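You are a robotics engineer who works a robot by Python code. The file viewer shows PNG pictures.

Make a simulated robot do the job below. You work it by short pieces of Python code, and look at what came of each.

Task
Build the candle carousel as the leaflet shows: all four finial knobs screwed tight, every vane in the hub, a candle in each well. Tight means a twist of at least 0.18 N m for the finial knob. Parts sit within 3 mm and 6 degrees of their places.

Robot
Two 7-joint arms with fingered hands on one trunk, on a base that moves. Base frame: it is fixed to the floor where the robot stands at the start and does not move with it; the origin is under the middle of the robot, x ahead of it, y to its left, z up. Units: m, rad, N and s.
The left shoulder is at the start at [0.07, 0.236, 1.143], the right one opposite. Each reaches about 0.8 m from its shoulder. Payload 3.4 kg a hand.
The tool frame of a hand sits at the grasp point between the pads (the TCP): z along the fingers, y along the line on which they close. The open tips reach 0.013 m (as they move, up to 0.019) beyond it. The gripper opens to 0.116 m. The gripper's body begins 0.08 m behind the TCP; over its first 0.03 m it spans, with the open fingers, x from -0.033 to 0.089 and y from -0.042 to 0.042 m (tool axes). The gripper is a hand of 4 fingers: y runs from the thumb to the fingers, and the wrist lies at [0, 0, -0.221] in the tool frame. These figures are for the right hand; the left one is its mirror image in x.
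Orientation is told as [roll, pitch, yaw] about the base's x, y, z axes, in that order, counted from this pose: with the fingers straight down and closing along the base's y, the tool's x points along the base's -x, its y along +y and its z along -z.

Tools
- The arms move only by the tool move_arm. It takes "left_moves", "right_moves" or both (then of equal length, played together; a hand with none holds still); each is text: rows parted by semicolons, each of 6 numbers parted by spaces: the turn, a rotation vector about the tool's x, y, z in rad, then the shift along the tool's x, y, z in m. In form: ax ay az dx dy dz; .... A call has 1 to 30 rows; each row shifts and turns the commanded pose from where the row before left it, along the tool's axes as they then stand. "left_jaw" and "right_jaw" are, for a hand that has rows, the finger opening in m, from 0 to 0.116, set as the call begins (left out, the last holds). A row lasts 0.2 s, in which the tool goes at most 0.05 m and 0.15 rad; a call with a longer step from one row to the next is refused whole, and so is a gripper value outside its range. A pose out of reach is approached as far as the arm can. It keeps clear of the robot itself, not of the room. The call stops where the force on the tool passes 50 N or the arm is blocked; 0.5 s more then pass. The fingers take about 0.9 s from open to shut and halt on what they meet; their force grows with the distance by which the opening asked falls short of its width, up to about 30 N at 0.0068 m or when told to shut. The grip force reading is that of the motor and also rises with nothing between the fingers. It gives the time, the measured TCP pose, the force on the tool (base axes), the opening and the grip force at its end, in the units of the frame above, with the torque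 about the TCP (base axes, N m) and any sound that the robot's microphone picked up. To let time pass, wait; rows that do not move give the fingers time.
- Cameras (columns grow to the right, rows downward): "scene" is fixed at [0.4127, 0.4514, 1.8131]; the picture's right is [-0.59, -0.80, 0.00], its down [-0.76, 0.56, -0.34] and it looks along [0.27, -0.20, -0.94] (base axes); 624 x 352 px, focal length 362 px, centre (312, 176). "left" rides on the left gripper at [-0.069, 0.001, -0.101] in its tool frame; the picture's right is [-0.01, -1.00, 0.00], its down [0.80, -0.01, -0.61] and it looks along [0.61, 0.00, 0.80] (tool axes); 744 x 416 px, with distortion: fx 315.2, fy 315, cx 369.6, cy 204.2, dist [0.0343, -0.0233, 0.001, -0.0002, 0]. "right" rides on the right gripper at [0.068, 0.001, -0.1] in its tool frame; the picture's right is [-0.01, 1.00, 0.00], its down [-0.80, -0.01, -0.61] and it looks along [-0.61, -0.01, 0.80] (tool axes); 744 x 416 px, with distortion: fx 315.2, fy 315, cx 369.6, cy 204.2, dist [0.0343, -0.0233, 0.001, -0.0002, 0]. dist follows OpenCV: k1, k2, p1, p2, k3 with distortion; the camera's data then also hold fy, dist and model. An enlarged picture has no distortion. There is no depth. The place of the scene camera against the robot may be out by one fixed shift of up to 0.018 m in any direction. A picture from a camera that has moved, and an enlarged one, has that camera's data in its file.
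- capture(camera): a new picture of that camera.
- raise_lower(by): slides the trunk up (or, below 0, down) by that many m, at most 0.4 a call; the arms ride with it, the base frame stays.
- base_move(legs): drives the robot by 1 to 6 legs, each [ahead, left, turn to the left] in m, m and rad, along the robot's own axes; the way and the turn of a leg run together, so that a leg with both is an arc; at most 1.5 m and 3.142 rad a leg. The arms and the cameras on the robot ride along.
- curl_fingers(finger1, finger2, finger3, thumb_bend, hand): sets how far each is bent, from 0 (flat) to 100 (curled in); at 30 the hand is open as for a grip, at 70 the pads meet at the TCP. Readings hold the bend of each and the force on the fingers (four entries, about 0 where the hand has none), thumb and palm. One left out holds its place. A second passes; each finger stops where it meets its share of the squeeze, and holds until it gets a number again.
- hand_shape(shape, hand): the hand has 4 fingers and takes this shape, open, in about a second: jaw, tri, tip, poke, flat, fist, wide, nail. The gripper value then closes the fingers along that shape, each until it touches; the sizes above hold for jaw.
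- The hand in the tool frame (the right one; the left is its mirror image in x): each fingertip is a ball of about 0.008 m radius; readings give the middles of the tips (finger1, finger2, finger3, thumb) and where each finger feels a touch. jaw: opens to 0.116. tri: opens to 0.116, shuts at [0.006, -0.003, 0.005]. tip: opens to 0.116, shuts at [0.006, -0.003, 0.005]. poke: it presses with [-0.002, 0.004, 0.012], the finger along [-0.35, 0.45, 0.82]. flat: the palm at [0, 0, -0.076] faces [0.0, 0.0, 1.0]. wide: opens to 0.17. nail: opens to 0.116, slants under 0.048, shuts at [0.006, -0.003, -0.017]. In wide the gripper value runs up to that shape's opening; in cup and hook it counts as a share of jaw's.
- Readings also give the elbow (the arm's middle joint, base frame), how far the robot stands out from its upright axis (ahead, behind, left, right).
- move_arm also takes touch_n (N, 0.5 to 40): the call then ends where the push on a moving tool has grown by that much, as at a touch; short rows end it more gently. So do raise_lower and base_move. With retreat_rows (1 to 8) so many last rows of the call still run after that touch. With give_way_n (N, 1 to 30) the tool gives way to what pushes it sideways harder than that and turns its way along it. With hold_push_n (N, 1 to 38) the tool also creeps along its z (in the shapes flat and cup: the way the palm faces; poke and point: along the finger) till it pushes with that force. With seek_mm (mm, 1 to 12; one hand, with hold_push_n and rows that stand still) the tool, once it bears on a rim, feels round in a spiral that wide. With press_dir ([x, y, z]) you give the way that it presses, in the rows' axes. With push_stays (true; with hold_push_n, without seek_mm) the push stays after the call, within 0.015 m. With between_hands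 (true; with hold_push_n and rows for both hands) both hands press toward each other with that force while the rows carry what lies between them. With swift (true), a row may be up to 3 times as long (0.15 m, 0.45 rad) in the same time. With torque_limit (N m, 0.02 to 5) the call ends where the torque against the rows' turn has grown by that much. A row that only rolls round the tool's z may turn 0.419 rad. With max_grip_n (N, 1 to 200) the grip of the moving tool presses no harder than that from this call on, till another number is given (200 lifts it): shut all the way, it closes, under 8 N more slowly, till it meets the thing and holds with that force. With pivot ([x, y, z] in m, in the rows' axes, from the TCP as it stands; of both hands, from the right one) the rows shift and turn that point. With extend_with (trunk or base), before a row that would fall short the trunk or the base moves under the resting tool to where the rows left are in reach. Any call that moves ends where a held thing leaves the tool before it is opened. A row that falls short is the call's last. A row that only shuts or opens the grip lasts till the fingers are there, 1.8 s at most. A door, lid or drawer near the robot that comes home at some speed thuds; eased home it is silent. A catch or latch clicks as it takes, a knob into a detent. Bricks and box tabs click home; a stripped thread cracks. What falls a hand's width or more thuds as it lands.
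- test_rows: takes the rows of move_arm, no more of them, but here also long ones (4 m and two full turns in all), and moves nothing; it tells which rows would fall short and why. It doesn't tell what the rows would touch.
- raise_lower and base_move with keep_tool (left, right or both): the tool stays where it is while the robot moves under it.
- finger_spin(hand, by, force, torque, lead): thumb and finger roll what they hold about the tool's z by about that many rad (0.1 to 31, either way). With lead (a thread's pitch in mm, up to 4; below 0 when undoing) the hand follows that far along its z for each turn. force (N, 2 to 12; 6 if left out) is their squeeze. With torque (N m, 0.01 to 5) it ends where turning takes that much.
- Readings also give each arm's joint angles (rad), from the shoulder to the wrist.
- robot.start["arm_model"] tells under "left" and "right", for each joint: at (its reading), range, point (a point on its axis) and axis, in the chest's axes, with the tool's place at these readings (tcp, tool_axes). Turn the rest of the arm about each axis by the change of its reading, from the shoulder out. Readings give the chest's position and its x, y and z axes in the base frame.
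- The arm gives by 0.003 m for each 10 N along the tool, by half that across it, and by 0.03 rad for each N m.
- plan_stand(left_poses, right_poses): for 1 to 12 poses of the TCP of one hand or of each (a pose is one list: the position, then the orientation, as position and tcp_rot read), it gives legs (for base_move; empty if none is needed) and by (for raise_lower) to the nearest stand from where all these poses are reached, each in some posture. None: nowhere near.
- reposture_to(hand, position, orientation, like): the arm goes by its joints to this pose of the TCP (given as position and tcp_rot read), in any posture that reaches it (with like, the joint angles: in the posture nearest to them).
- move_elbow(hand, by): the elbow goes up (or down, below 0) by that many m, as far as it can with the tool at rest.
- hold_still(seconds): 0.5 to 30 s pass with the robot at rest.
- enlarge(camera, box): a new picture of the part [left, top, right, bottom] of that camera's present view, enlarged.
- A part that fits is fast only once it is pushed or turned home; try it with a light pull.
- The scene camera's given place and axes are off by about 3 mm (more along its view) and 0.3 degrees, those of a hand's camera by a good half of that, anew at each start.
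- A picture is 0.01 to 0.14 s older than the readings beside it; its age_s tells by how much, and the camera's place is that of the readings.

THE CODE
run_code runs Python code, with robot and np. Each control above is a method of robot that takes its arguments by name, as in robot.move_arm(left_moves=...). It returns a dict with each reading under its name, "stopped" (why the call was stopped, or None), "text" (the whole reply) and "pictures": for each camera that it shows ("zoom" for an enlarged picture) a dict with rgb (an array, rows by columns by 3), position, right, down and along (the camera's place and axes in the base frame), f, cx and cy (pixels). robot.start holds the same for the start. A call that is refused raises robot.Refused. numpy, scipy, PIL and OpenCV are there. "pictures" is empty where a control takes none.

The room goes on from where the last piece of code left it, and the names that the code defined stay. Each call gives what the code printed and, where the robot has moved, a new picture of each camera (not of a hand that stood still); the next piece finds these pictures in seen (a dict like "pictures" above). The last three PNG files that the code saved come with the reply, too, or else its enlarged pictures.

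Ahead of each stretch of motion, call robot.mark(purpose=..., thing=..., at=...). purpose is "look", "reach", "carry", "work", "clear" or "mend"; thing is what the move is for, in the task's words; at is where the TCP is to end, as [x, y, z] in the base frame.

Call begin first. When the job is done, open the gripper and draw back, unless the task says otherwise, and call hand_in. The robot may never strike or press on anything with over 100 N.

Request:
begin()

```text
The code runs in /workdir/runs/start0.
clock: 0.0
left_position: [0.4482, 0.3639, 1.0372]
left_tcp_rot: [0.0, 0.002, 0.0]
left_wrist_force: [0.1, 0.0, 1.4]
left_moment: [-0.02, -0.04, 0.03]
left_grip_width: 0.116
left_grasp_force: 0.1
left_shape: jaw
left_bend: [30.0, 30.0, 30.0, 30.0]
left_finger forces: [0.0, 0.0, 0.0, 0.0, 0.0, 0.1]
left_fingertips: [[-0.0187, 0.067, 0.0051], [0.0188, 0.0665, 0.005], [0.0183, -0.0656, 0.0046], [-0.0184, -0.0657, 0.0048]]
left_joint angles: [1.344, 1.182, -0.927, 1.754, -1.581, 2.011, -1.028]
left_elbow: [0.1975, 0.4805, 1.1301]
right_position: [0.4596, -0.0708, 1.0579]
right_tcp_rot: [-0.002, 0.0, 0.001]
right_wrist_force: [-1.3, -1.0, 0.1]
right_moment: [0.0, 0.01, 0.05]
right_grip_width: 0.116
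right_grasp_force: 0.0
right_shape: jaw
right_bend: [30.0, 30.0, 30.0, 30.0]
right_finger forces: [0.0, 0.0, 0.0, 0.0, 0.1, 0.1]
right_fingertips: [[0.0192, 0.0657, 0.0049], [-0.0193, 0.0651, 0.0048], [-0.0189, -0.0672, 0.0046], [0.0194, -0.0661, 0.0049]]
right_joint angles: [1.553, 0.4, -1.126, 1.616, -1.569, 2.009, 2.784]
right_elbow: [0.3295, -0.3189, 1.1513]
trunk travel left (down, up): [-0.65, 0.29]
robot x, y, heading: [0.0056, 0.0014, -0.002]
stands out: [0.545, 0.263, 0.552, 0.39]
chest position: [0.0025, 0.0005, 1.1431]
chest axes: [[1.0, 0.0, -0.0028], [0.0, 1.0, -0.001], [0.0028, 0.001, 1.0]]
at 0 s; pictures: scene, right, left
```

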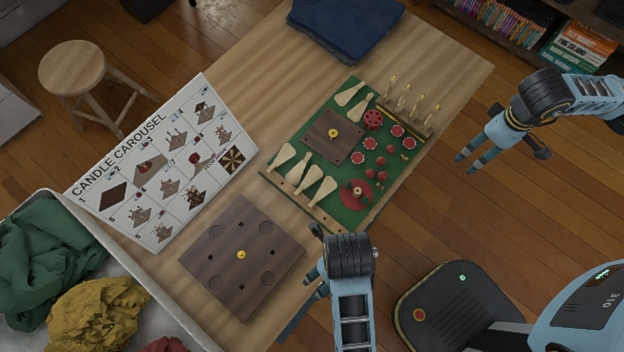

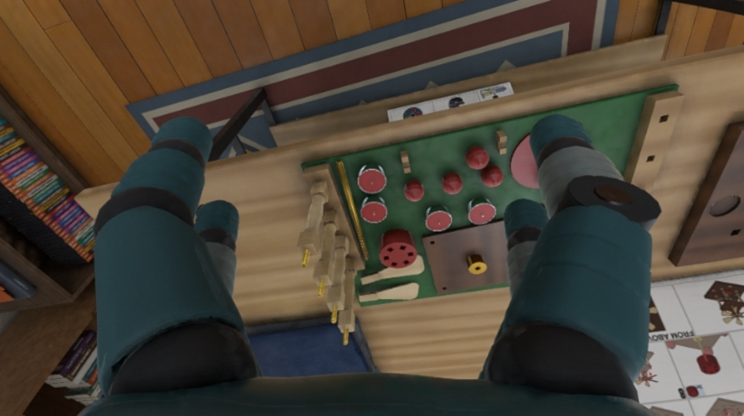

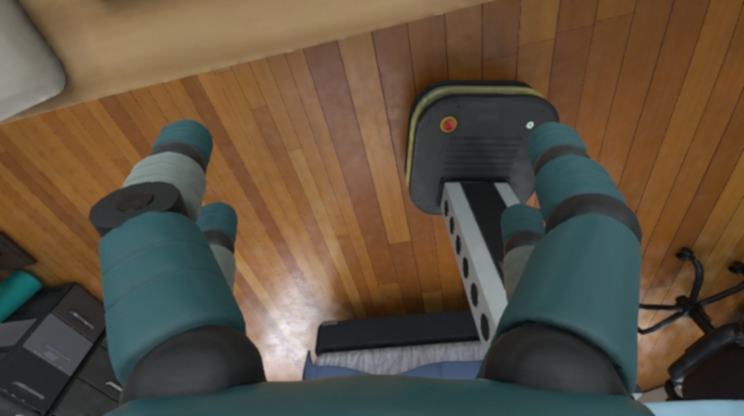

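```python
from PIL import Image
import json
print({k:(v if k not in('pictures',) else None) for k,v in robot.start.items() if k!='text'})
for c,p in robot.start['pictures'].items():
    print(c,{k:v for k,v in p.items() if k!='rgb'})
def save(p,name,scale=1):
    im=Image.fromarray(np.asarray(p['rgb']).astype(np.uint8))
    if scale!=1: im=im.resize((int(im.width*scale),int(im.height*scale)),Image.LANCZOS)
    im.save(name); return im
r=robot.enlarge(camera='scene',box=[55,65,265,260])
z=r['pictures']['zoom']; print(z['rgb'].shape,{k:v for k,v in z.items() if k!='rgb'})
save(z,'leaf.png')
```

```text
{'stopped': None, 'clock': 0.0, 'left_position': [0.4482, 0.3639, 1.0372], 'left_tcp_rot': [0.0, 0.002, 0.0], 'left_wrist_force': [0.1, 0.0, 1.4], 'left_moment': [-0.02, -0.04, 0.03], 'left_grip_width': 0.116, 'left_grasp_force': 0.1, 'left_shape': 'jaw', 'left_bend': [30.0, 30.0, 30.0, 30.0], 'left_finger forces': [0.0, 0.0, 0.0, 0.0, 0.0, 0.1], 'left_fingertips': [[-0.0187, 0.067, 0.0051], [0.0188, 0.0665, 0.005], [0.0183, -0.0656, 0.0046], [-0.0184, -0.0657, 0.0048]], 'left_joint angles': [1.344, 1.182, -0.927, 1.754, -1.581, 2.011, -1.028], 'left_elbow': [0.1975, 0.4805, 1.1301], 'right_position': [0.4596, -0.0708, 1.0579], 'right_tcp_rot': [-0.002, 0.0, 0.001], 'right_wrist_force': [-1.3, -1.0, 0.1], 'right_moment': [0.0, 0.01, 0.05], 'right_grip_width': 0.116, 'right_grasp_force': 0.0, 'right_shape': 'jaw', 'right_bend': [30.0, 30.0, 30.0, 30.0], 'right_finger forces': [0.0, 0.0, 0.0, 0.0, 0.1, 0.1], 'right_fingertips': [[0.0192, 0.0657, 0.0049], [-0.0193, 0.0651, 0.0048], [-0.0189, -0.0672, 0.0046], [0.0194, -0.0661, 0.0049]], 'right_joint angles': [1.553, 0.4, -1.126, 1.616, -1.569, 2.009, 2.784], 'right_elbow': [0.3295, -0.3189, 1.1513], 'trunk travel left (down, up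)': [-0.65, 0.29], 'robot x, y, heading': [0.0056, 0.0014, -0.002], 'stands out': [0.545, 0.263, 0.552, 0.39], 'chest position': [0.0025, 0.0005, 1.1431], 'chest axes': [[1.0, 0.0, -0.0028], [0.0, 1.0, -0.001], [0.0028, 0.001, 1.0]], 'pictures': None, 'arm_model': {'left': {'at': [1.34338, 1.18106, -0.92729, 1.7544, -1.58074, 2.00992, -1.02765], 'range': [[-1.15192, 2.96706], [-0.40143, 2.56563], [-2.56563, 2.56563], [0.03491, 2.51327], [-2.86234, 2.86234], [-2.00713, 2.00713], [-3.00197, 3.00197]], 'point': [[0.0667, 0.168, 0.0005], [0.0667, 0.2349, 0.0005], [0.0971, 0.3108, -0.0063], [0.1926, 0.4792, -0.0103], [0.2826, 0.4582, 0.0311], [0.4421, 0.3616, 0.1195], [0.4423, 0.3616, 0.0645]], 'axis': [[0.0, -1.0, -0.001], [0.2226, -0.001, 0.9749], [-0.3705, -0.9251, 0.0836], [0.363, -0.2271, -0.9037], [-0.7729, 0.4682, -0.4282], [0.5168, 0.8561, 0.0034], [-0.0047, -0.0011, 1.0]], 'slides': [False, False, False, False, False, False, False], 'tcp': [0.4431, 0.3618, -0.1019], 'tool_axes': [[-1.0, -0.0001, -0.0047], [-0.0001, 1.0, 0.0011], [0.0047, 0.0011, -1.0]]}, 'right': {'at': [1.55422, 0.40003, -1.12539, 1.6167, -1.56818, 2.00922, 2.78432], 'range': [[-1.15192, 2.96706], [-0.40143, 2.56563], [-2.56563, 2.56563], [0.03491, 2.51327], [-2.86234, 2.86234], [-2.00713, 2.00713], [-3.00197, 3.00197]], 'point': [[0.0667, -0.1704, 0.0001], [0.0667, -0.2373, 0.0], [0.1423, -0.2692, -0.001], [0.3289, -0.3199, 0.0087], [0.3863, -0.2477, 0.0503], [0.4512, -0.0727, 0.1385], [0.4515, -0.0727, 0.0835]], 'axis': [[0.0, -1.0, -0.001], [-0.0138, 0.001, -0.9999], [0.921, -0.3894, -0.0131], [-0.1553, -0.3978, 0.9043], [0.3147, 0.8477, 0.4269], [-0.9368, 0.3499, -0.0042], [0.0048, 0.001, -1.0]], 'slides': [False, False, False, False, False, False, False], 'tcp': [0.4523, -0.0725, -0.083], 'tool_axes':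 [[-1.0, 0.0001, -0.0048], [0.0001, 1.0, 0.001], [0.0048, 0.001, -1.0]]}}}
scene {'position': array([0.4127, 0.4514, 1.8131]), 'right': array([-0.5947, -0.804 ,  0.    ]), 'down': array([-0.757 ,  0.5599, -0.3368]), 'along': array([ 0.2708, -0.2003, -0.9416]), 'f': 362.0, 'cx': 312.0, 'cy': 176.0, 'age_s': 0.094}
right {'position': array([ 0.3899, -0.0691,  1.1576]), 'right': array([ 9.7e-03,  1.0e+00, -6.0e-04]), 'down': array([ 0.7952, -0.0073,  0.6063]), 'along': array([ 0.6063, -0.0065, -0.7952]), 'f': 315.2, 'cx': 369.6, 'cy': 204.2, 'fy': 315.0, 'dist': array([ 0.0343, -0.0233,  0.001 , -0.0002,  0.    ]), 'model': 'radial', 'age_s': 0.024}
left {'position': array([0.5183, 0.3643, 1.1384]), 'right': array([ 0.0098, -1.    ,  0.0012]), 'down': array([-0.7945, -0.0071,  0.6072]), 'along': array([-0.6072, -0.007 , -0.7946]), 'f': 315.2, 'cx': 369.6, 'cy': 204.2, 'fy': 315.0, 'dist': array([ 0.0343, -0.0233,  0.001 , -0.0002,  0.    ]), 'model': 'radial', 'age_s': 0.025}
(352, 624, 3) {'position': array([0.4127, 0.4514, 1.8131]), 'right': array([-0.5947, -0.804 ,  0.    ]), 'down': array([-0.757 ,  0.5599, -0.3368]), 'along': array([ 0.2708, -0.2003, -0.9416]), 'f': 653.5, 'cx': 563.2, 'cy': 200.4, 'age_s': 0.094}
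at 0 s; pictures: leaf.png
```

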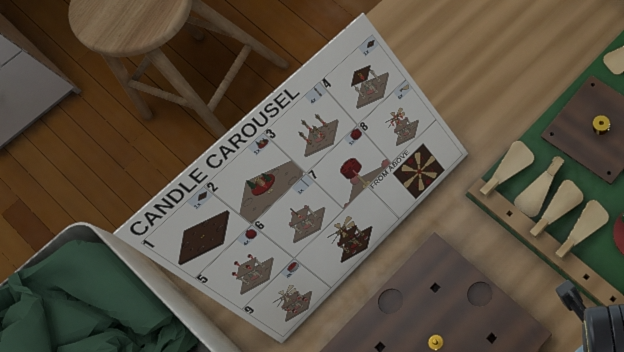

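```python
import cv2
def mosaic(camera,box,S=6,W=None,H=None):
    # returns image & camera dict
    p0=robot.capture(camera=camera)['pictures'][camera]
    H0,W0=p0['rgb'].shape[:2]
    tw,th=W0/S,H0/S
    l,t,r,b=box
    F=p0['f']*S
    out=np.zeros((int((b-t)*S),int((r-l)*S),3),np.uint8)
    ocx=(p0['cx']-l)*S; ocy=(p0['cy']-t)*S
    y=t
    while y<b:
        x=l
        while x<r:
            x0=min(x,W0-tw); y0=min(y,H0-th)
            z=robot.enlarge(camera=camera,box=[x0,y0,x0+tw,y0+th])['pictures']['zoom']
            s=F/z['f']
            M=np.array([[s,0,ocx-s*z['cx']],[0,s,ocy-s*z['cy']]])
            w=cv2.warpAffine(np.asarray(z['rgb']).astype(np.uint8),M,(out.shape[1],out.shape[0]),flags=cv2.INTER_CUBIC)
            m=cv2.warpAffine(np.ones(z['rgb'].shape[:2],np.uint8)*255,M,(out.shape[1],out.shape[0]))
            m=cv2.erode(m,np.ones((3,3),np.uint8))>250
            out[m]=w[m]
            x+=tw-2
        y+=th-2
    cam={k:z[k] for k in ('position','right','down','along')}
    cam.update(f=F,cx=ocx,cy=ocy,rgb=out)
    return cam
LM=mosaic('scene',[55,65,265,260])
save(LM,'leaf6.png')
TM=mosaic('scene',[170,60,450,335])
save(TM,'table6.png')
print(LM['rgb'].shape,TM['rgb'].shape)
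```

```text
(1170, 1260, 3) (1650, 1680, 3)
at 0 s; pictures: leaf6.png, table6.png
```

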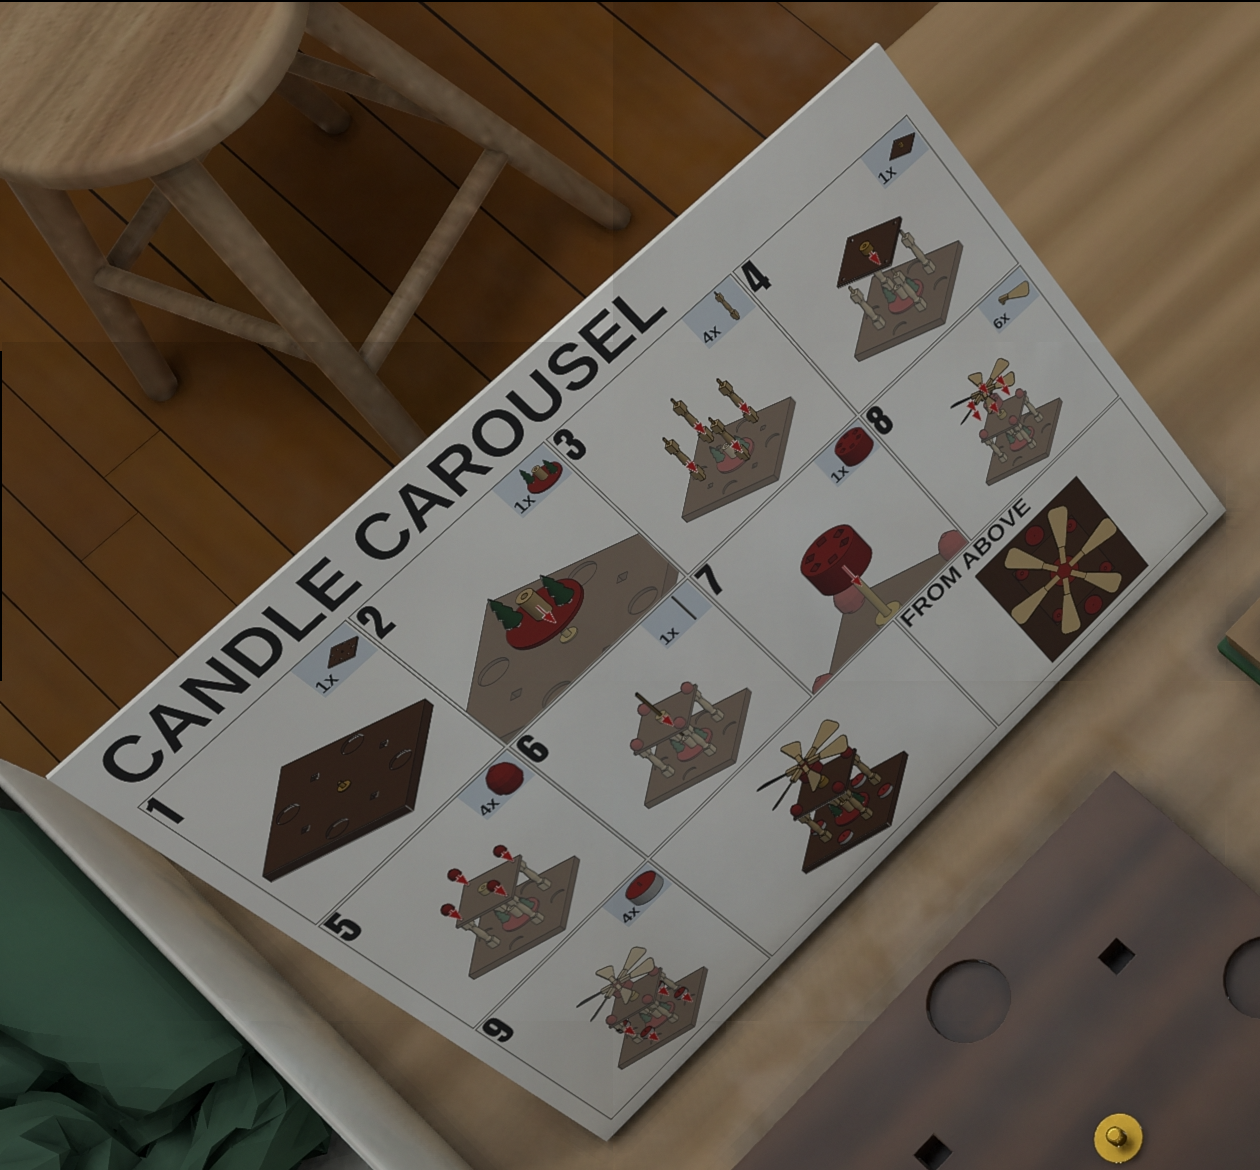

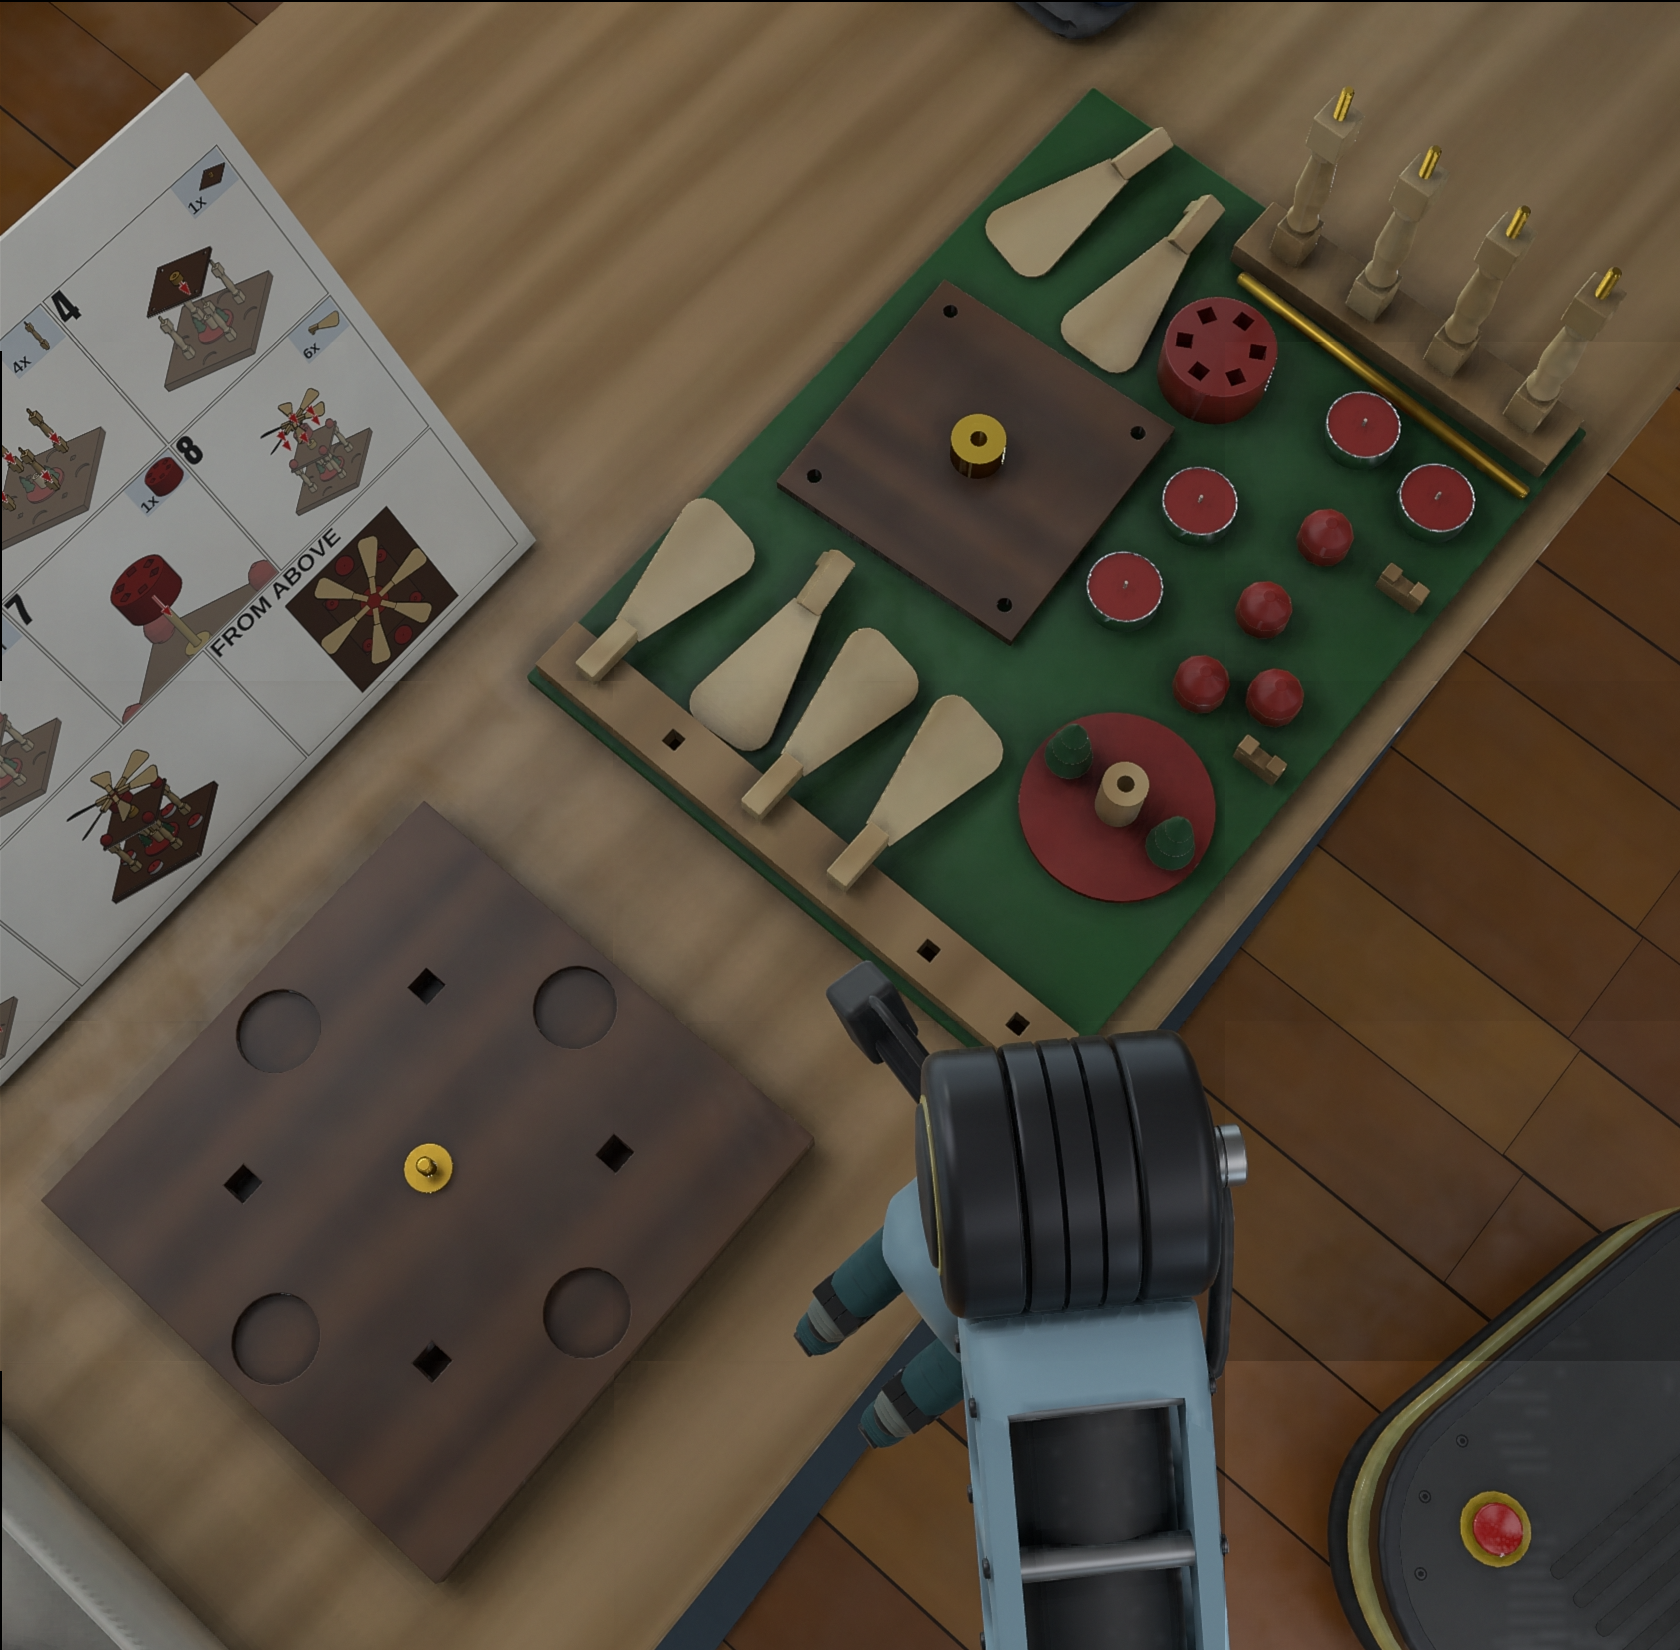

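```python
src=np.float32([[47,777],[878,45],[1224,512],[610,1139]])
dst=np.float32([[0,0],[2400,0],[2400,1700],[0,1700]])
Hm=cv2.getPerspectiveTransform(src,dst)
lf=cv2.warpPerspective(LM['rgb'],Hm,(2400,1700),flags=cv2.INTER_CUBIC)
lf=np.clip((lf/255.)**0.75*1.25*255,0,255).astype(np.uint8)
Image.fromarray(lf).save('leafrect.png')
RM=mosaic('right',[280,70,744,400],S=4)
save(RM,'right4.png')
```

```text
at 0 s; pictures: right4.png
```

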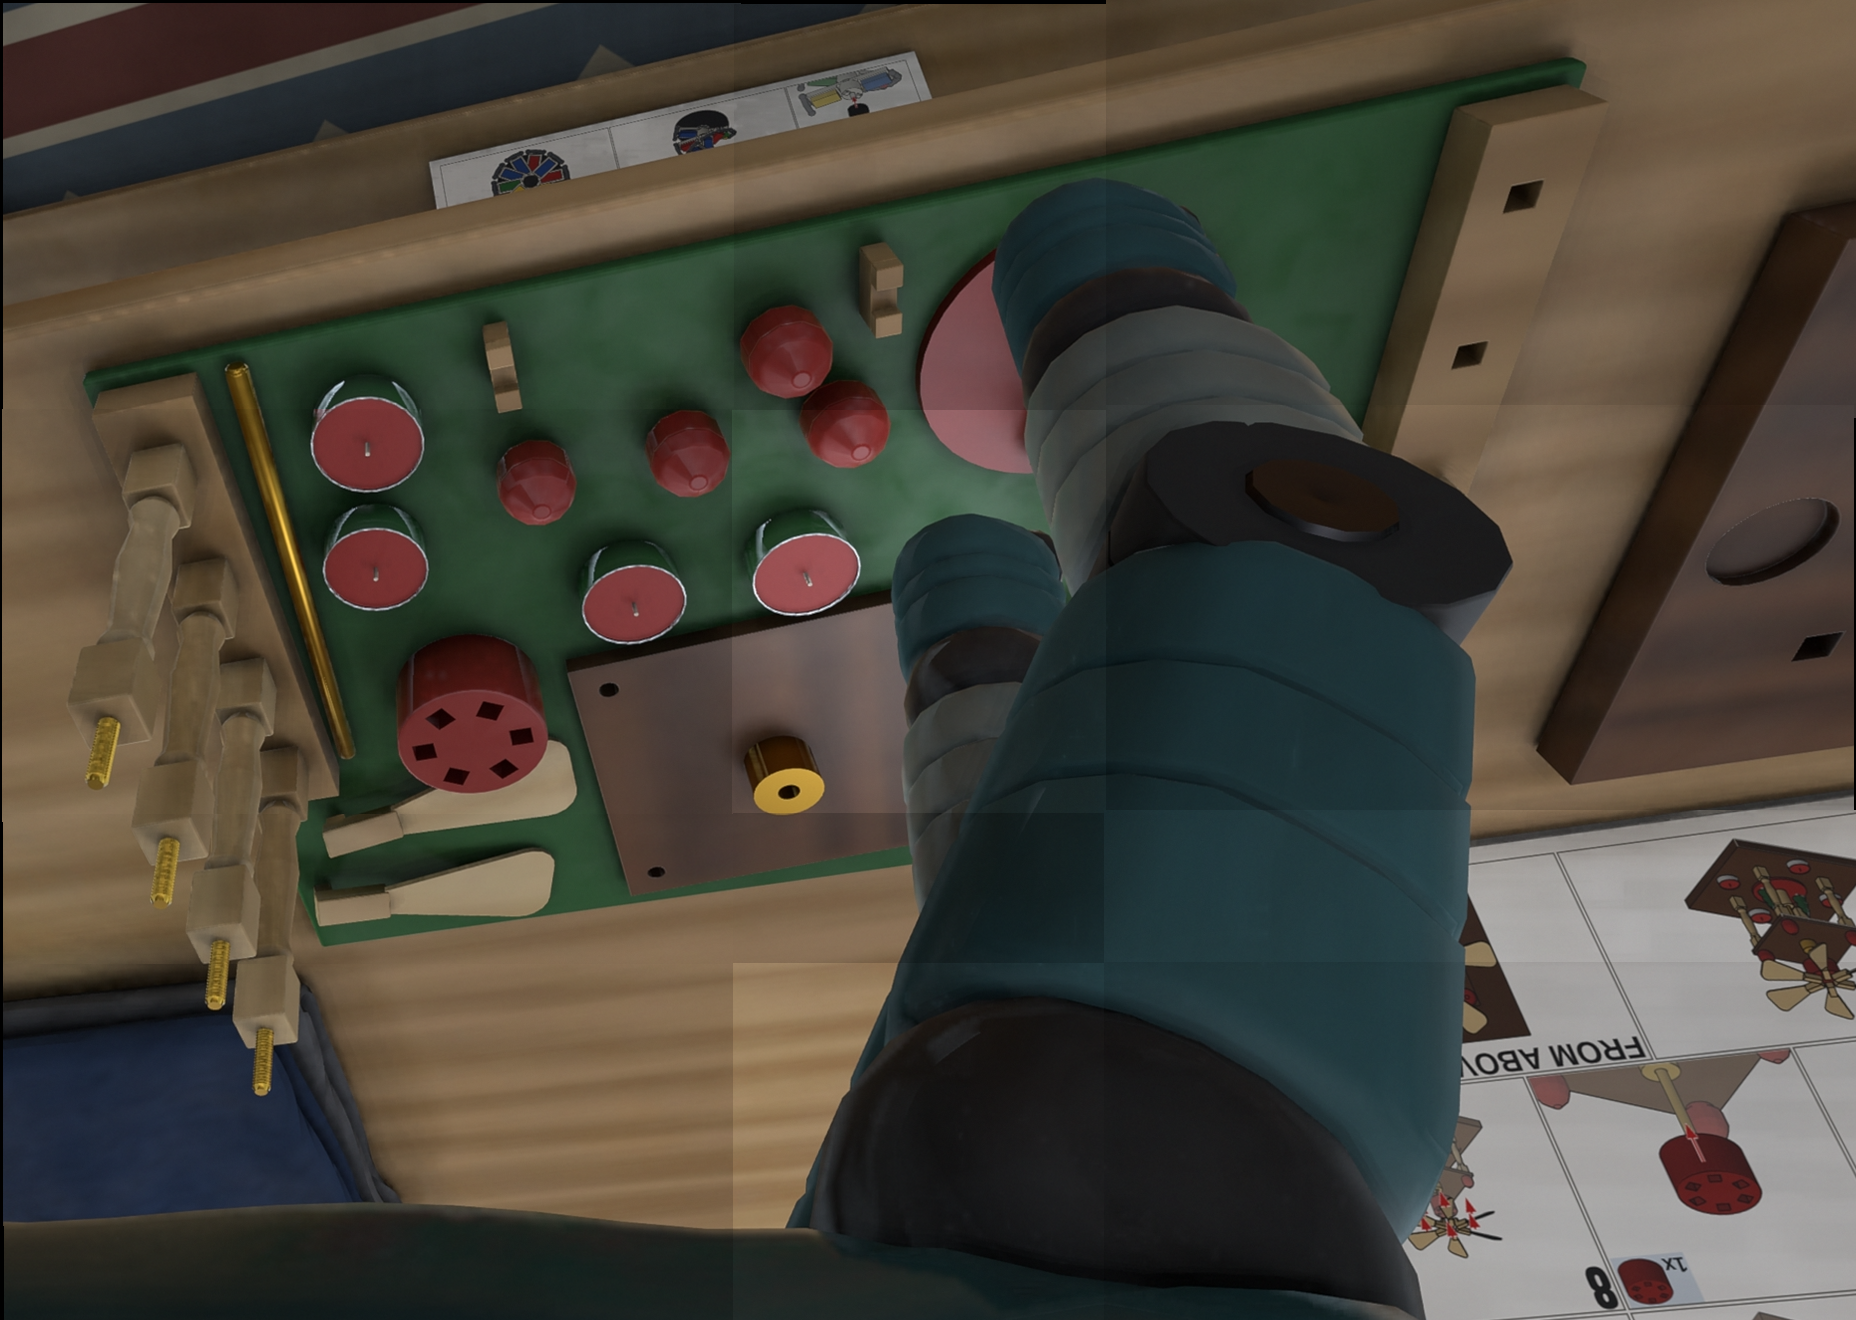

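View /workdir/runs/start0/leafrect.png

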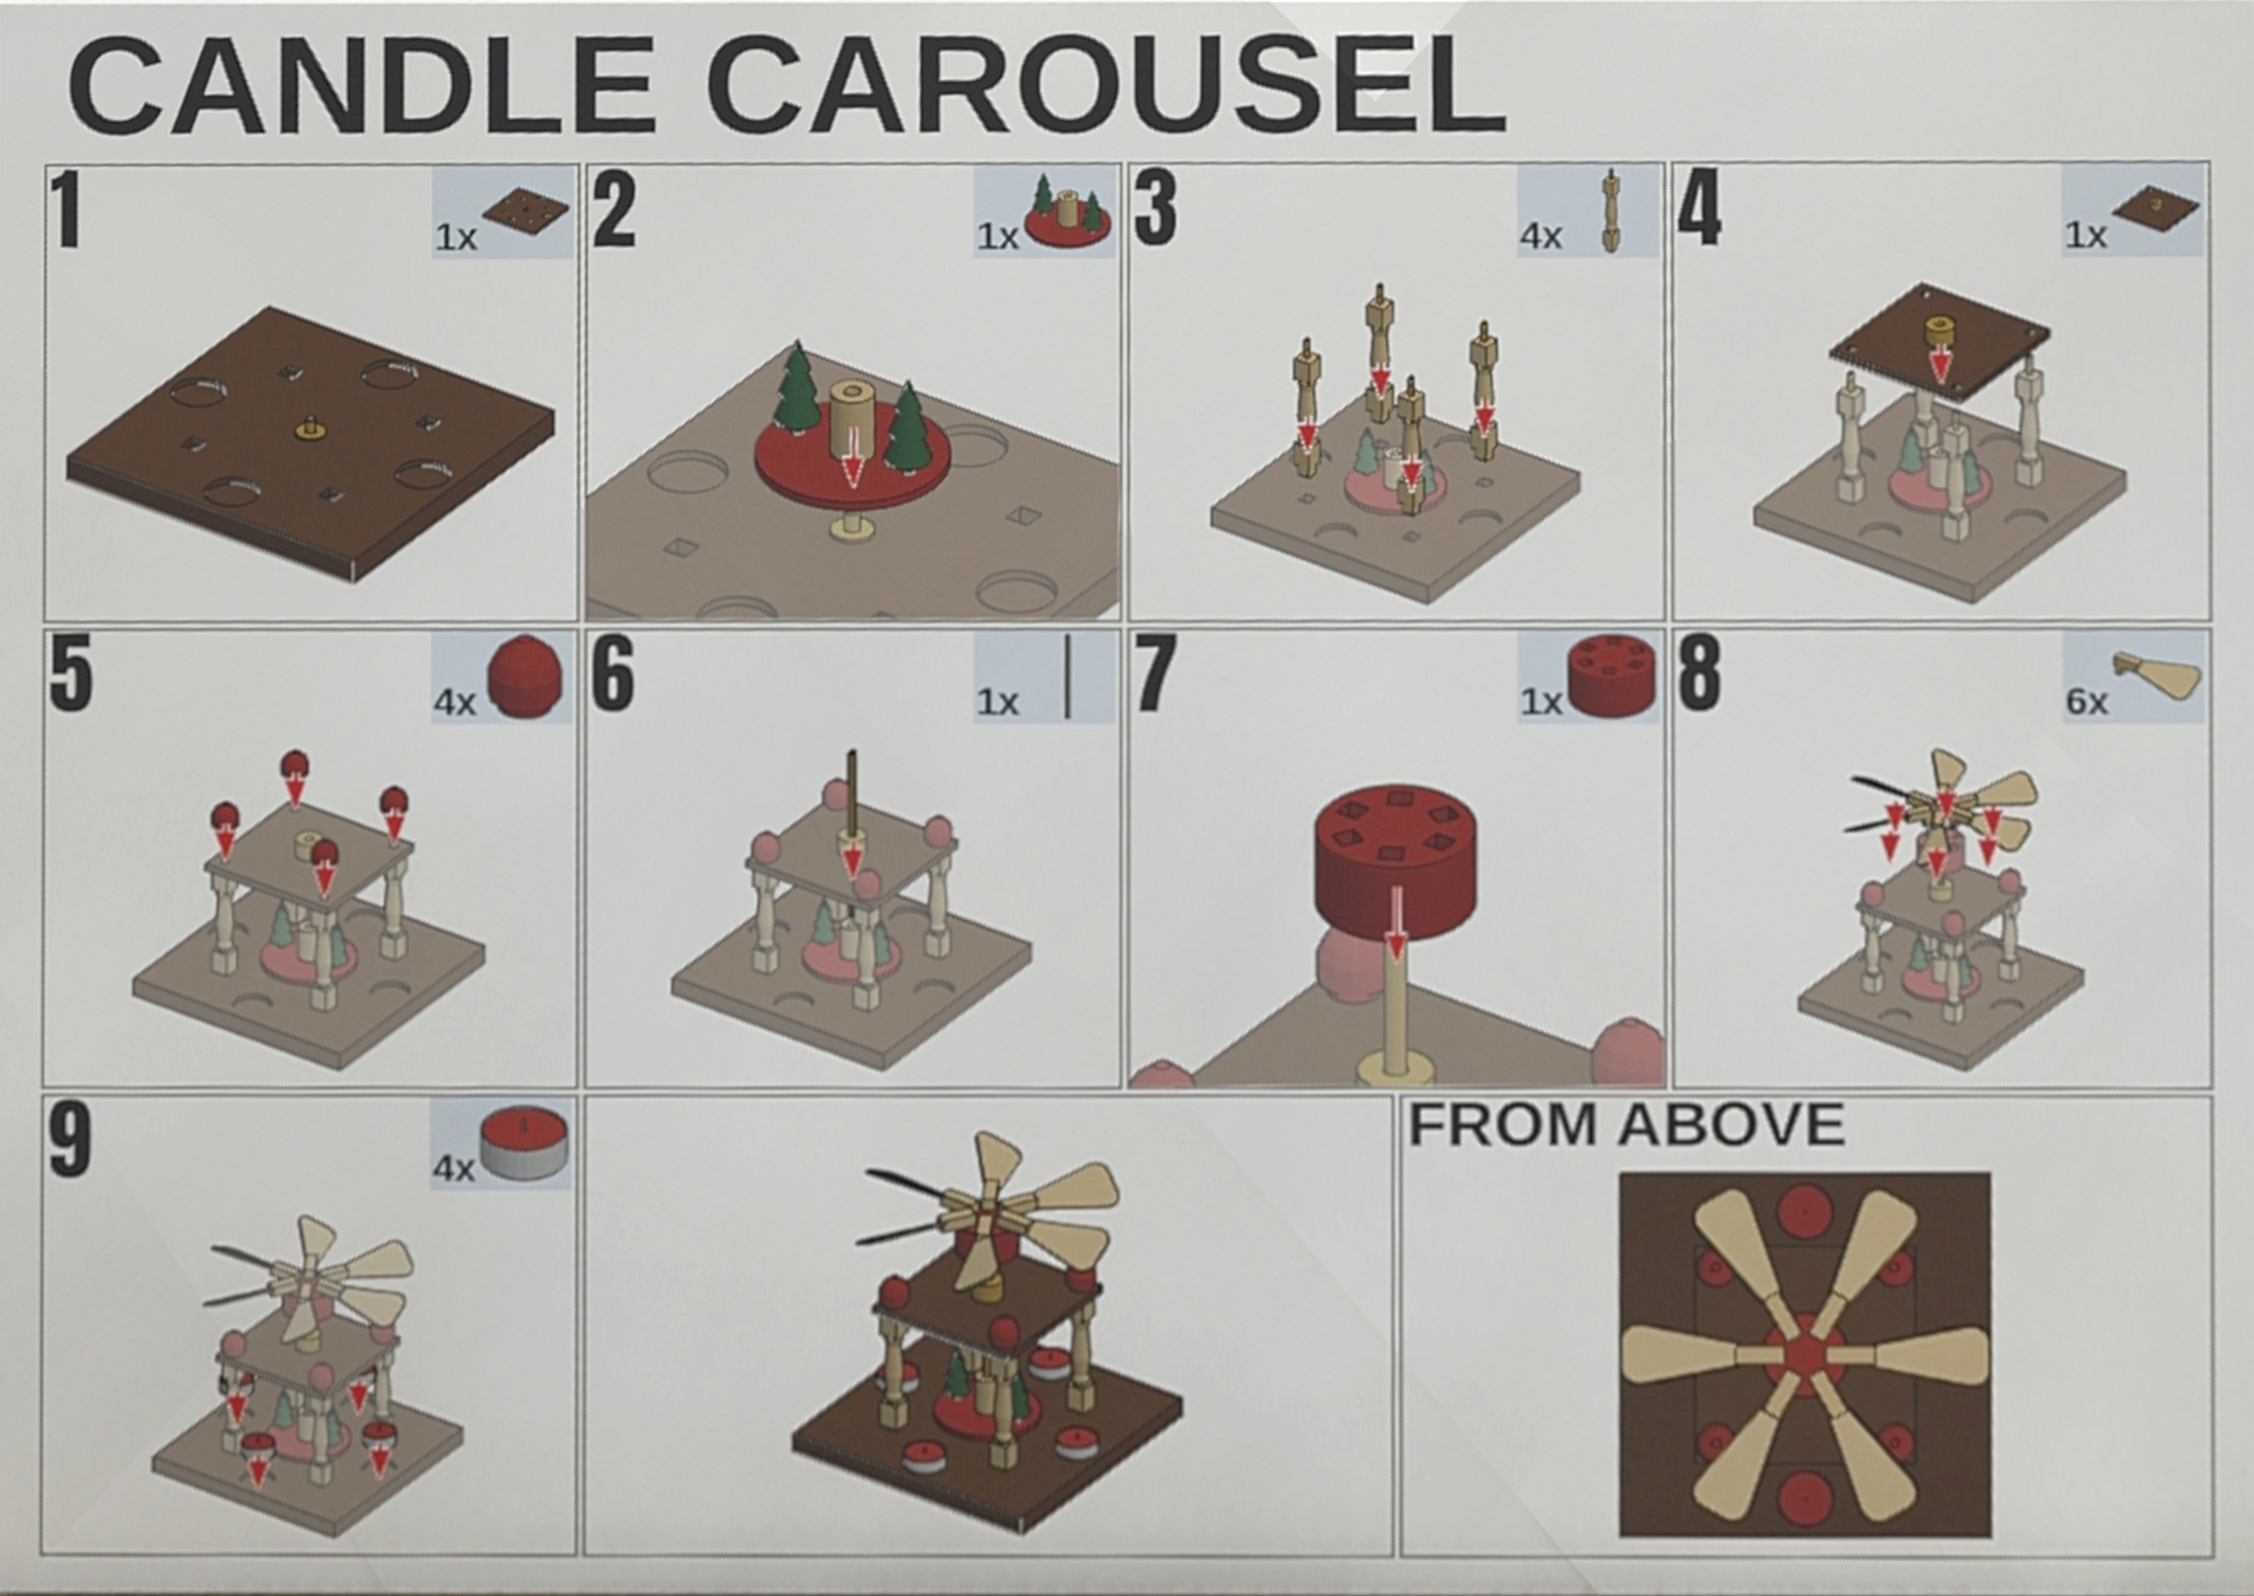

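```python
from scipy.spatial.transform import Rotation as Rot
from scipy.optimize import least_squares
np.set_printoptions(precision=4,suppress=True,linewidth=160)
def camR(c):
    R=np.stack([c['right'],c['down'],c['along']],1).astype(float)
    u,_,vt=np.linalg.svd(R); return u@vt
def ray(c,u,v):
    if c.get('dist') is not None and np.any(np.asarray(c.get('dist'))!=0):
        K=np.array([[c['f'],0,c['cx']],[0,c.get('fy',c['f']),c['cy']],[0,0,1]])
        x,y=cv2.undistortPoints(np.array([[[u,v]]],float),K,np.asarray(c['dist'],float))[0,0]
    else:
        x,y=(u-c['cx'])/c['f'],(v-c['cy'])/c['f']
    d=camR(c)@np.array([x,y,1.]); return np.array(c['position'],float),d/np.linalg.norm(d)
def proj(c,P):
    P=np.atleast_2d(P); q=(P-c['position'])@camR(c)
    x,y=q[:,0]/q[:,2],q[:,1]/q[:,2]
    if c.get('dist') is not None:
        k1,k2,p1,p2,k3=c['dist']; r2=x*x+y*y; s=1+k1*r2+k2*r2*r2
        x,y=x*s+2*p1*x*y+p2*(r2+2*x*x),y*s+p1*(r2+2*y*y)+2*p2*x*y
    return np.stack([c['cx']+c['f']*x,c['cy']+c.get('fy',c['f'])*y],1).squeeze()
def onz(c,u,v,z):
    o,d=ray(c,u,v); return o+d*(z-o[2])/d[2]
def tri(*obs):
    A=np.zeros((3,3));b=np.zeros(3);rs=[]
    for c,u,v in obs:
        o,d=ray(c,u,v);M=np.eye(3)-np.outer(d,d);A+=M;b+=M@o;rs.append((o,M))
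    P=np.linalg.solve(A,b)
    return P,[round(float(np.linalg.norm(M@(P-o))),4) for o,M in rs]
pairs={'stud1':((1347,92),(261,1088)),'stud2':((1434,150),(215,1001)),'stud3':((1524,210),(160,899)),'stud4':((1613,272),(95,781)),
'ph1':((1138,433),(609,690)),'ph2':((950,311),(656,872)),'bush':((978,438),(789,792)),
'rack6':((1018,1024),(1523,196)),'rack5':((929,950),(1469,355)),'sq':((615,1153),(1817,646)),'matc':((1093,89),(323,945)),
'hub':((1221,346),(473,742)),'c1':((1363,425),(376,569)),'c2':((1437,498),(367,444)),'c3':((1200,501),(634,603)),'c4':((1125,587),(806,573)),
'basec':((424,801),(1573,783))}
for k,(a,b) in pairs.items(): print(k,*tri((TM,*a),(RM,*b)))
def crop(c,box,s=1,name=None,gain=1.0):
    l,t,r,b=[int(x) for x in box]
    im=np.asarray(c['rgb'])[t:b,l:r].astype(np.uint8)
    im=cv2.resize(im,None,fx=s,fy=s,interpolation=cv2.INTER_CUBIC)
    if gain!=1: im=np.clip((im/255.)**(1/gain)*255,0,255).astype(np.uint8)
    o={k:c[k] for k in('position','right','down','along')}; o.update(f=c['f']*s,cx=(c['cx']-l)*s,cy=(c['cy']-t)*s,rgb=im)
    if name: Image.fromarray(im).save(name)
    return o
FM=mosaic('scene',[440,110,560,190]); save(FM,'fing.png')
st=robot.start
def R_of(rpy):
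    R0=np.array([[-1,0,0],[0,1,0],[0,0,-1.]])
    return Rot.from_euler('xyz',rpy).as_matrix()@R0
for h,c in(('left',TM),('right',FM)):
    T=np.array(st[h+'_position'])+np.array(st[h+'_fingertips'])@R_of(st[h+'_tcp_rot']).T
    print(h,T,proj(c,T))
```

```text
stud1 [ 0.7671 -0.102   0.9464] [0.002, 0.002]
stud2 [ 0.7184 -0.1129  0.9471] [0.0016, 0.0016]
stud3 [ 0.6691 -0.1237  0.9483] [0.0015, 0.0015]
stud4 [ 0.6208 -0.1338  0.9496] [0.0019, 0.0019]
ph1 [0.7353 0.0277 0.7998] [0.0038, 0.0038]
ph2 [0.8508 0.0618 0.7978] [0.0036, 0.0036]
bush [0.7766 0.1018 0.816 ] [0.0039, 0.0039]
rack6 [0.5312 0.2697 0.8046] [0.0059, 0.0059]
rack5 [0.5839 0.2815 0.8046] [0.0057, 0.0057]
sq [0.6303 0.4339 0.839 ] [0.0523, 0.0523]
matc [ 0.9171 -0.0898  0.7899] [0.0026, 0.0026]
hub [ 0.7401 -0.0275  0.8236] [0.0028, 0.0028]
c1 [ 0.6664 -0.0638  0.8097] [0.0032, 0.0032]
c2 [ 0.6131 -0.0666  0.8102] [0.0035, 0.0035]
c3 [0.6844 0.0298 0.8071] [0.0037, 0.0037]
c4 [0.6712 0.0898 0.8061] [0.0042, 0.0042]
basec [0.7889 0.4333 0.8014] [0.0053, 0.0053]
left [[0.4669 0.4309 1.0321]
 [0.4294 0.4304 1.0322]
 [0.4299 0.2983 1.0326]
 [0.4666 0.2982 1.0324]] [[ 806.6536 1302.4049]
 [ 872.3083 1392.6217]
 [1170.2871 1158.8693]
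 [1105.6044 1075.5893]]
right [[ 0.4403 -0.0051  1.0529]
 [ 0.4788 -0.0057  1.053 ]
 [ 0.4786 -0.138   1.0534]
 [ 0.4403 -0.1369  1.0531]] [[166.6701 341.3917]
 [ 95.7667 264.4515]
 [341.2226  79.5567]
 [411.4376 152.3711]]
at 0 s; pictures: fing.png
```

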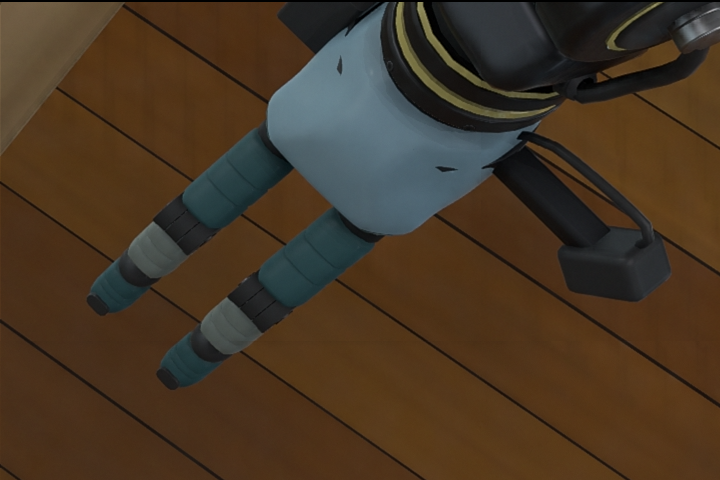

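```python
del pairs['sq']
def adj(c,x):
    o=dict(c); R=Rot.from_rotvec(x[3:6]).as_matrix()@camR(c)
    o['position']=np.array(c['position'])+x[:3]; o['right'],o['down'],o['along']=R.T; return o
tipsL=np.array(st['left_position'])+np.array(st['left_fingertips'])@R_of(st['left_tcp_rot']).T
tipsR=np.array(st['right_position'])+np.array(st['right_fingertips'])@R_of(st['right_tcp_rot']).T
def res(x):
    r=[]
    T=adj(TM,x[:6]);F=adj(FM,x[:6]);Rr=adj(RM,x[6:])
    for k,(a,b) in pairs.items():
        o1,d1=ray(T,*a);o2,d2=ray(Rr,*b);n=np.cross(d1,d2);n/=np.linalg.norm(n)
        r.append((o1-o2)@n/0.0007)
    r+=list((proj(T,tipsL[:2])-[[817,1333],[883,1425]]).ravel()/3)
    r+=list((proj(F,tipsR[:2])-[[177,369],[108,294]]).ravel()/3)
    r+=list(x[:3]/0.01)+list(x[3:6]/0.004)+list(x[6:9]/0.0015)+list(x[9:]/0.0025)
    return np.array(r)
s=least_squares(res,np.zeros(12));print(s.x,s.fun)
print(np.sqrt(np.diag(np.linalg.inv(s.jac.T@s.jac))))
XS=s.x[:6];XR0=s.x[6:]
T1=adj(TM,XS);R1=adj(RM,XR0)
PP={}
for k,(a,b) in pairs.items():
    PP[k],e=tri((T1,*a),(R1,*b));print(k,PP[k],e)
def ortho(c,z,xr,yr,res=0.0005,name=None,grid=0.05,th=0.,gain=1.3):
    # up=+x', left=+y'  (frame turned by th)
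    xs=np.arange(xr[1],xr[0],-res);ys=np.arange(yr[1],yr[0],-res)
    X,Y=np.meshgrid(xs,ys,indexing='ij')
    Xw=X*np.cos(th)-Y*np.sin(th);Yw=X*np.sin(th)+Y*np.cos(th)
    uv=proj(c,np.stack([Xw.ravel(),Yw.ravel(),np.full(X.size,z)],1)).reshape(X.shape+(2,)).astype(np.float32)
    im=cv2.remap(np.asarray(c['rgb']).astype(np.uint8),uv[...,0],uv[...,1],cv2.INTER_CUBIC)
    im=np.clip((im/255.)**(1/gain)*255,0,255).astype(np.uint8)
    if grid:
        for g in np.arange(np.ceil(xr[0]/grid)*grid,xr[1],grid):
            i=int(round((xr[1]-g)/res));cv2.line(im,(0,i),(12,i),(0,255,255),1);cv2.putText(im,'%.3f'%g,(14,i+4),0,0.4,(0,255,255),1)
            for h in np.arange(np.ceil(yr[0]/grid)*grid,yr[1],grid):
                j=int(round((yr[1]-h)/res));cv2.drawMarker(im,(j,i),(0,255,255),cv2.MARKER_CROSS,5,1)
        for h in np.arange(np.ceil(yr[0]/grid)*grid,yr[1],grid):
            j=int(round((yr[1]-h)/res));cv2.putText(im,'%.3f'%h,(j-18,12),0,0.4,(0,255,255),1)
    if name: Image.fromarray(im).save(name)
    return im
S2=adj(mosaic('scene',[0,0,624,352],S=2),XS)
ortho(S2,0.79,(0.2,1.3),(-0.6,1.1),res=0.001,name='ortho.png',grid=0.1);
```

```text
[ 0.0101 -0.005   0.0017  0.0022 -0.0008 -0.0008 -0.0001 -0.0019  0.0016 -0.0015 -0.0004  0.0019] [-0.5564  0.3196  0.8195 -0.4658 -0.2088 -0.1857  0.2431 -0.8785 -0.7389 -0.8447  1.0574  0.2105  0.2786  0.6643  0.4012  0.2167  0.0751  0.4992  0.0898
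  0.111   0.6989 -0.3717 -0.0977 -1.1919  1.0141 -0.5004  0.1734  0.5454 -0.1925 -0.2069 -0.0675 -1.2918  1.0351 -0.5926 -0.1516  0.7491]
[0.0025 0.0025 0.0023 0.0031 0.003  0.0017 0.0009 0.0012 0.0013 0.0023 0.0022 0.0019]
stud1 [ 0.7782 -0.1059  0.9433] [0.0002, 0.0002]
stud2 [ 0.7296 -0.1173  0.9431] [0.0001, 0.0001]
stud3 [ 0.6804 -0.1288  0.9432] [0.0003, 0.0003]
stud4 [ 0.6321 -0.14    0.9428] [0.0002, 0.0002]
ph1 [0.7446 0.0255 0.7958] [0.0001, 0.0001]
ph2 [0.8604 0.06   0.795 ] [0.0001, 0.0001]
bush [0.7853 0.1004 0.8137] [0.0001, 0.0001]
rack6 [0.5368 0.2681 0.8044] [0.0003, 0.0003]
rack5 [0.5897 0.2802 0.8043] [0.0003, 0.0003]
matc [ 0.9287 -0.0934  0.7855] [0.0003, 0.0003]
hub [ 0.7502 -0.0304  0.8189] [0.0004, 0.0004]
c1 [ 0.6764 -0.0677  0.803 ] [0.0001, 0.0001]
c2 [ 0.6225 -0.0708  0.8029] [0.0001, 0.0001]
c3 [0.6932 0.0277 0.803 ] [0.0002, 0.0002]
c4 [0.6791 0.0883 0.8032] [0.0001, 0.0001]
basec [0.7953 0.4327 0.8016] [0.0001, 0.0001]
at 0 s; pictures: ortho.png
```

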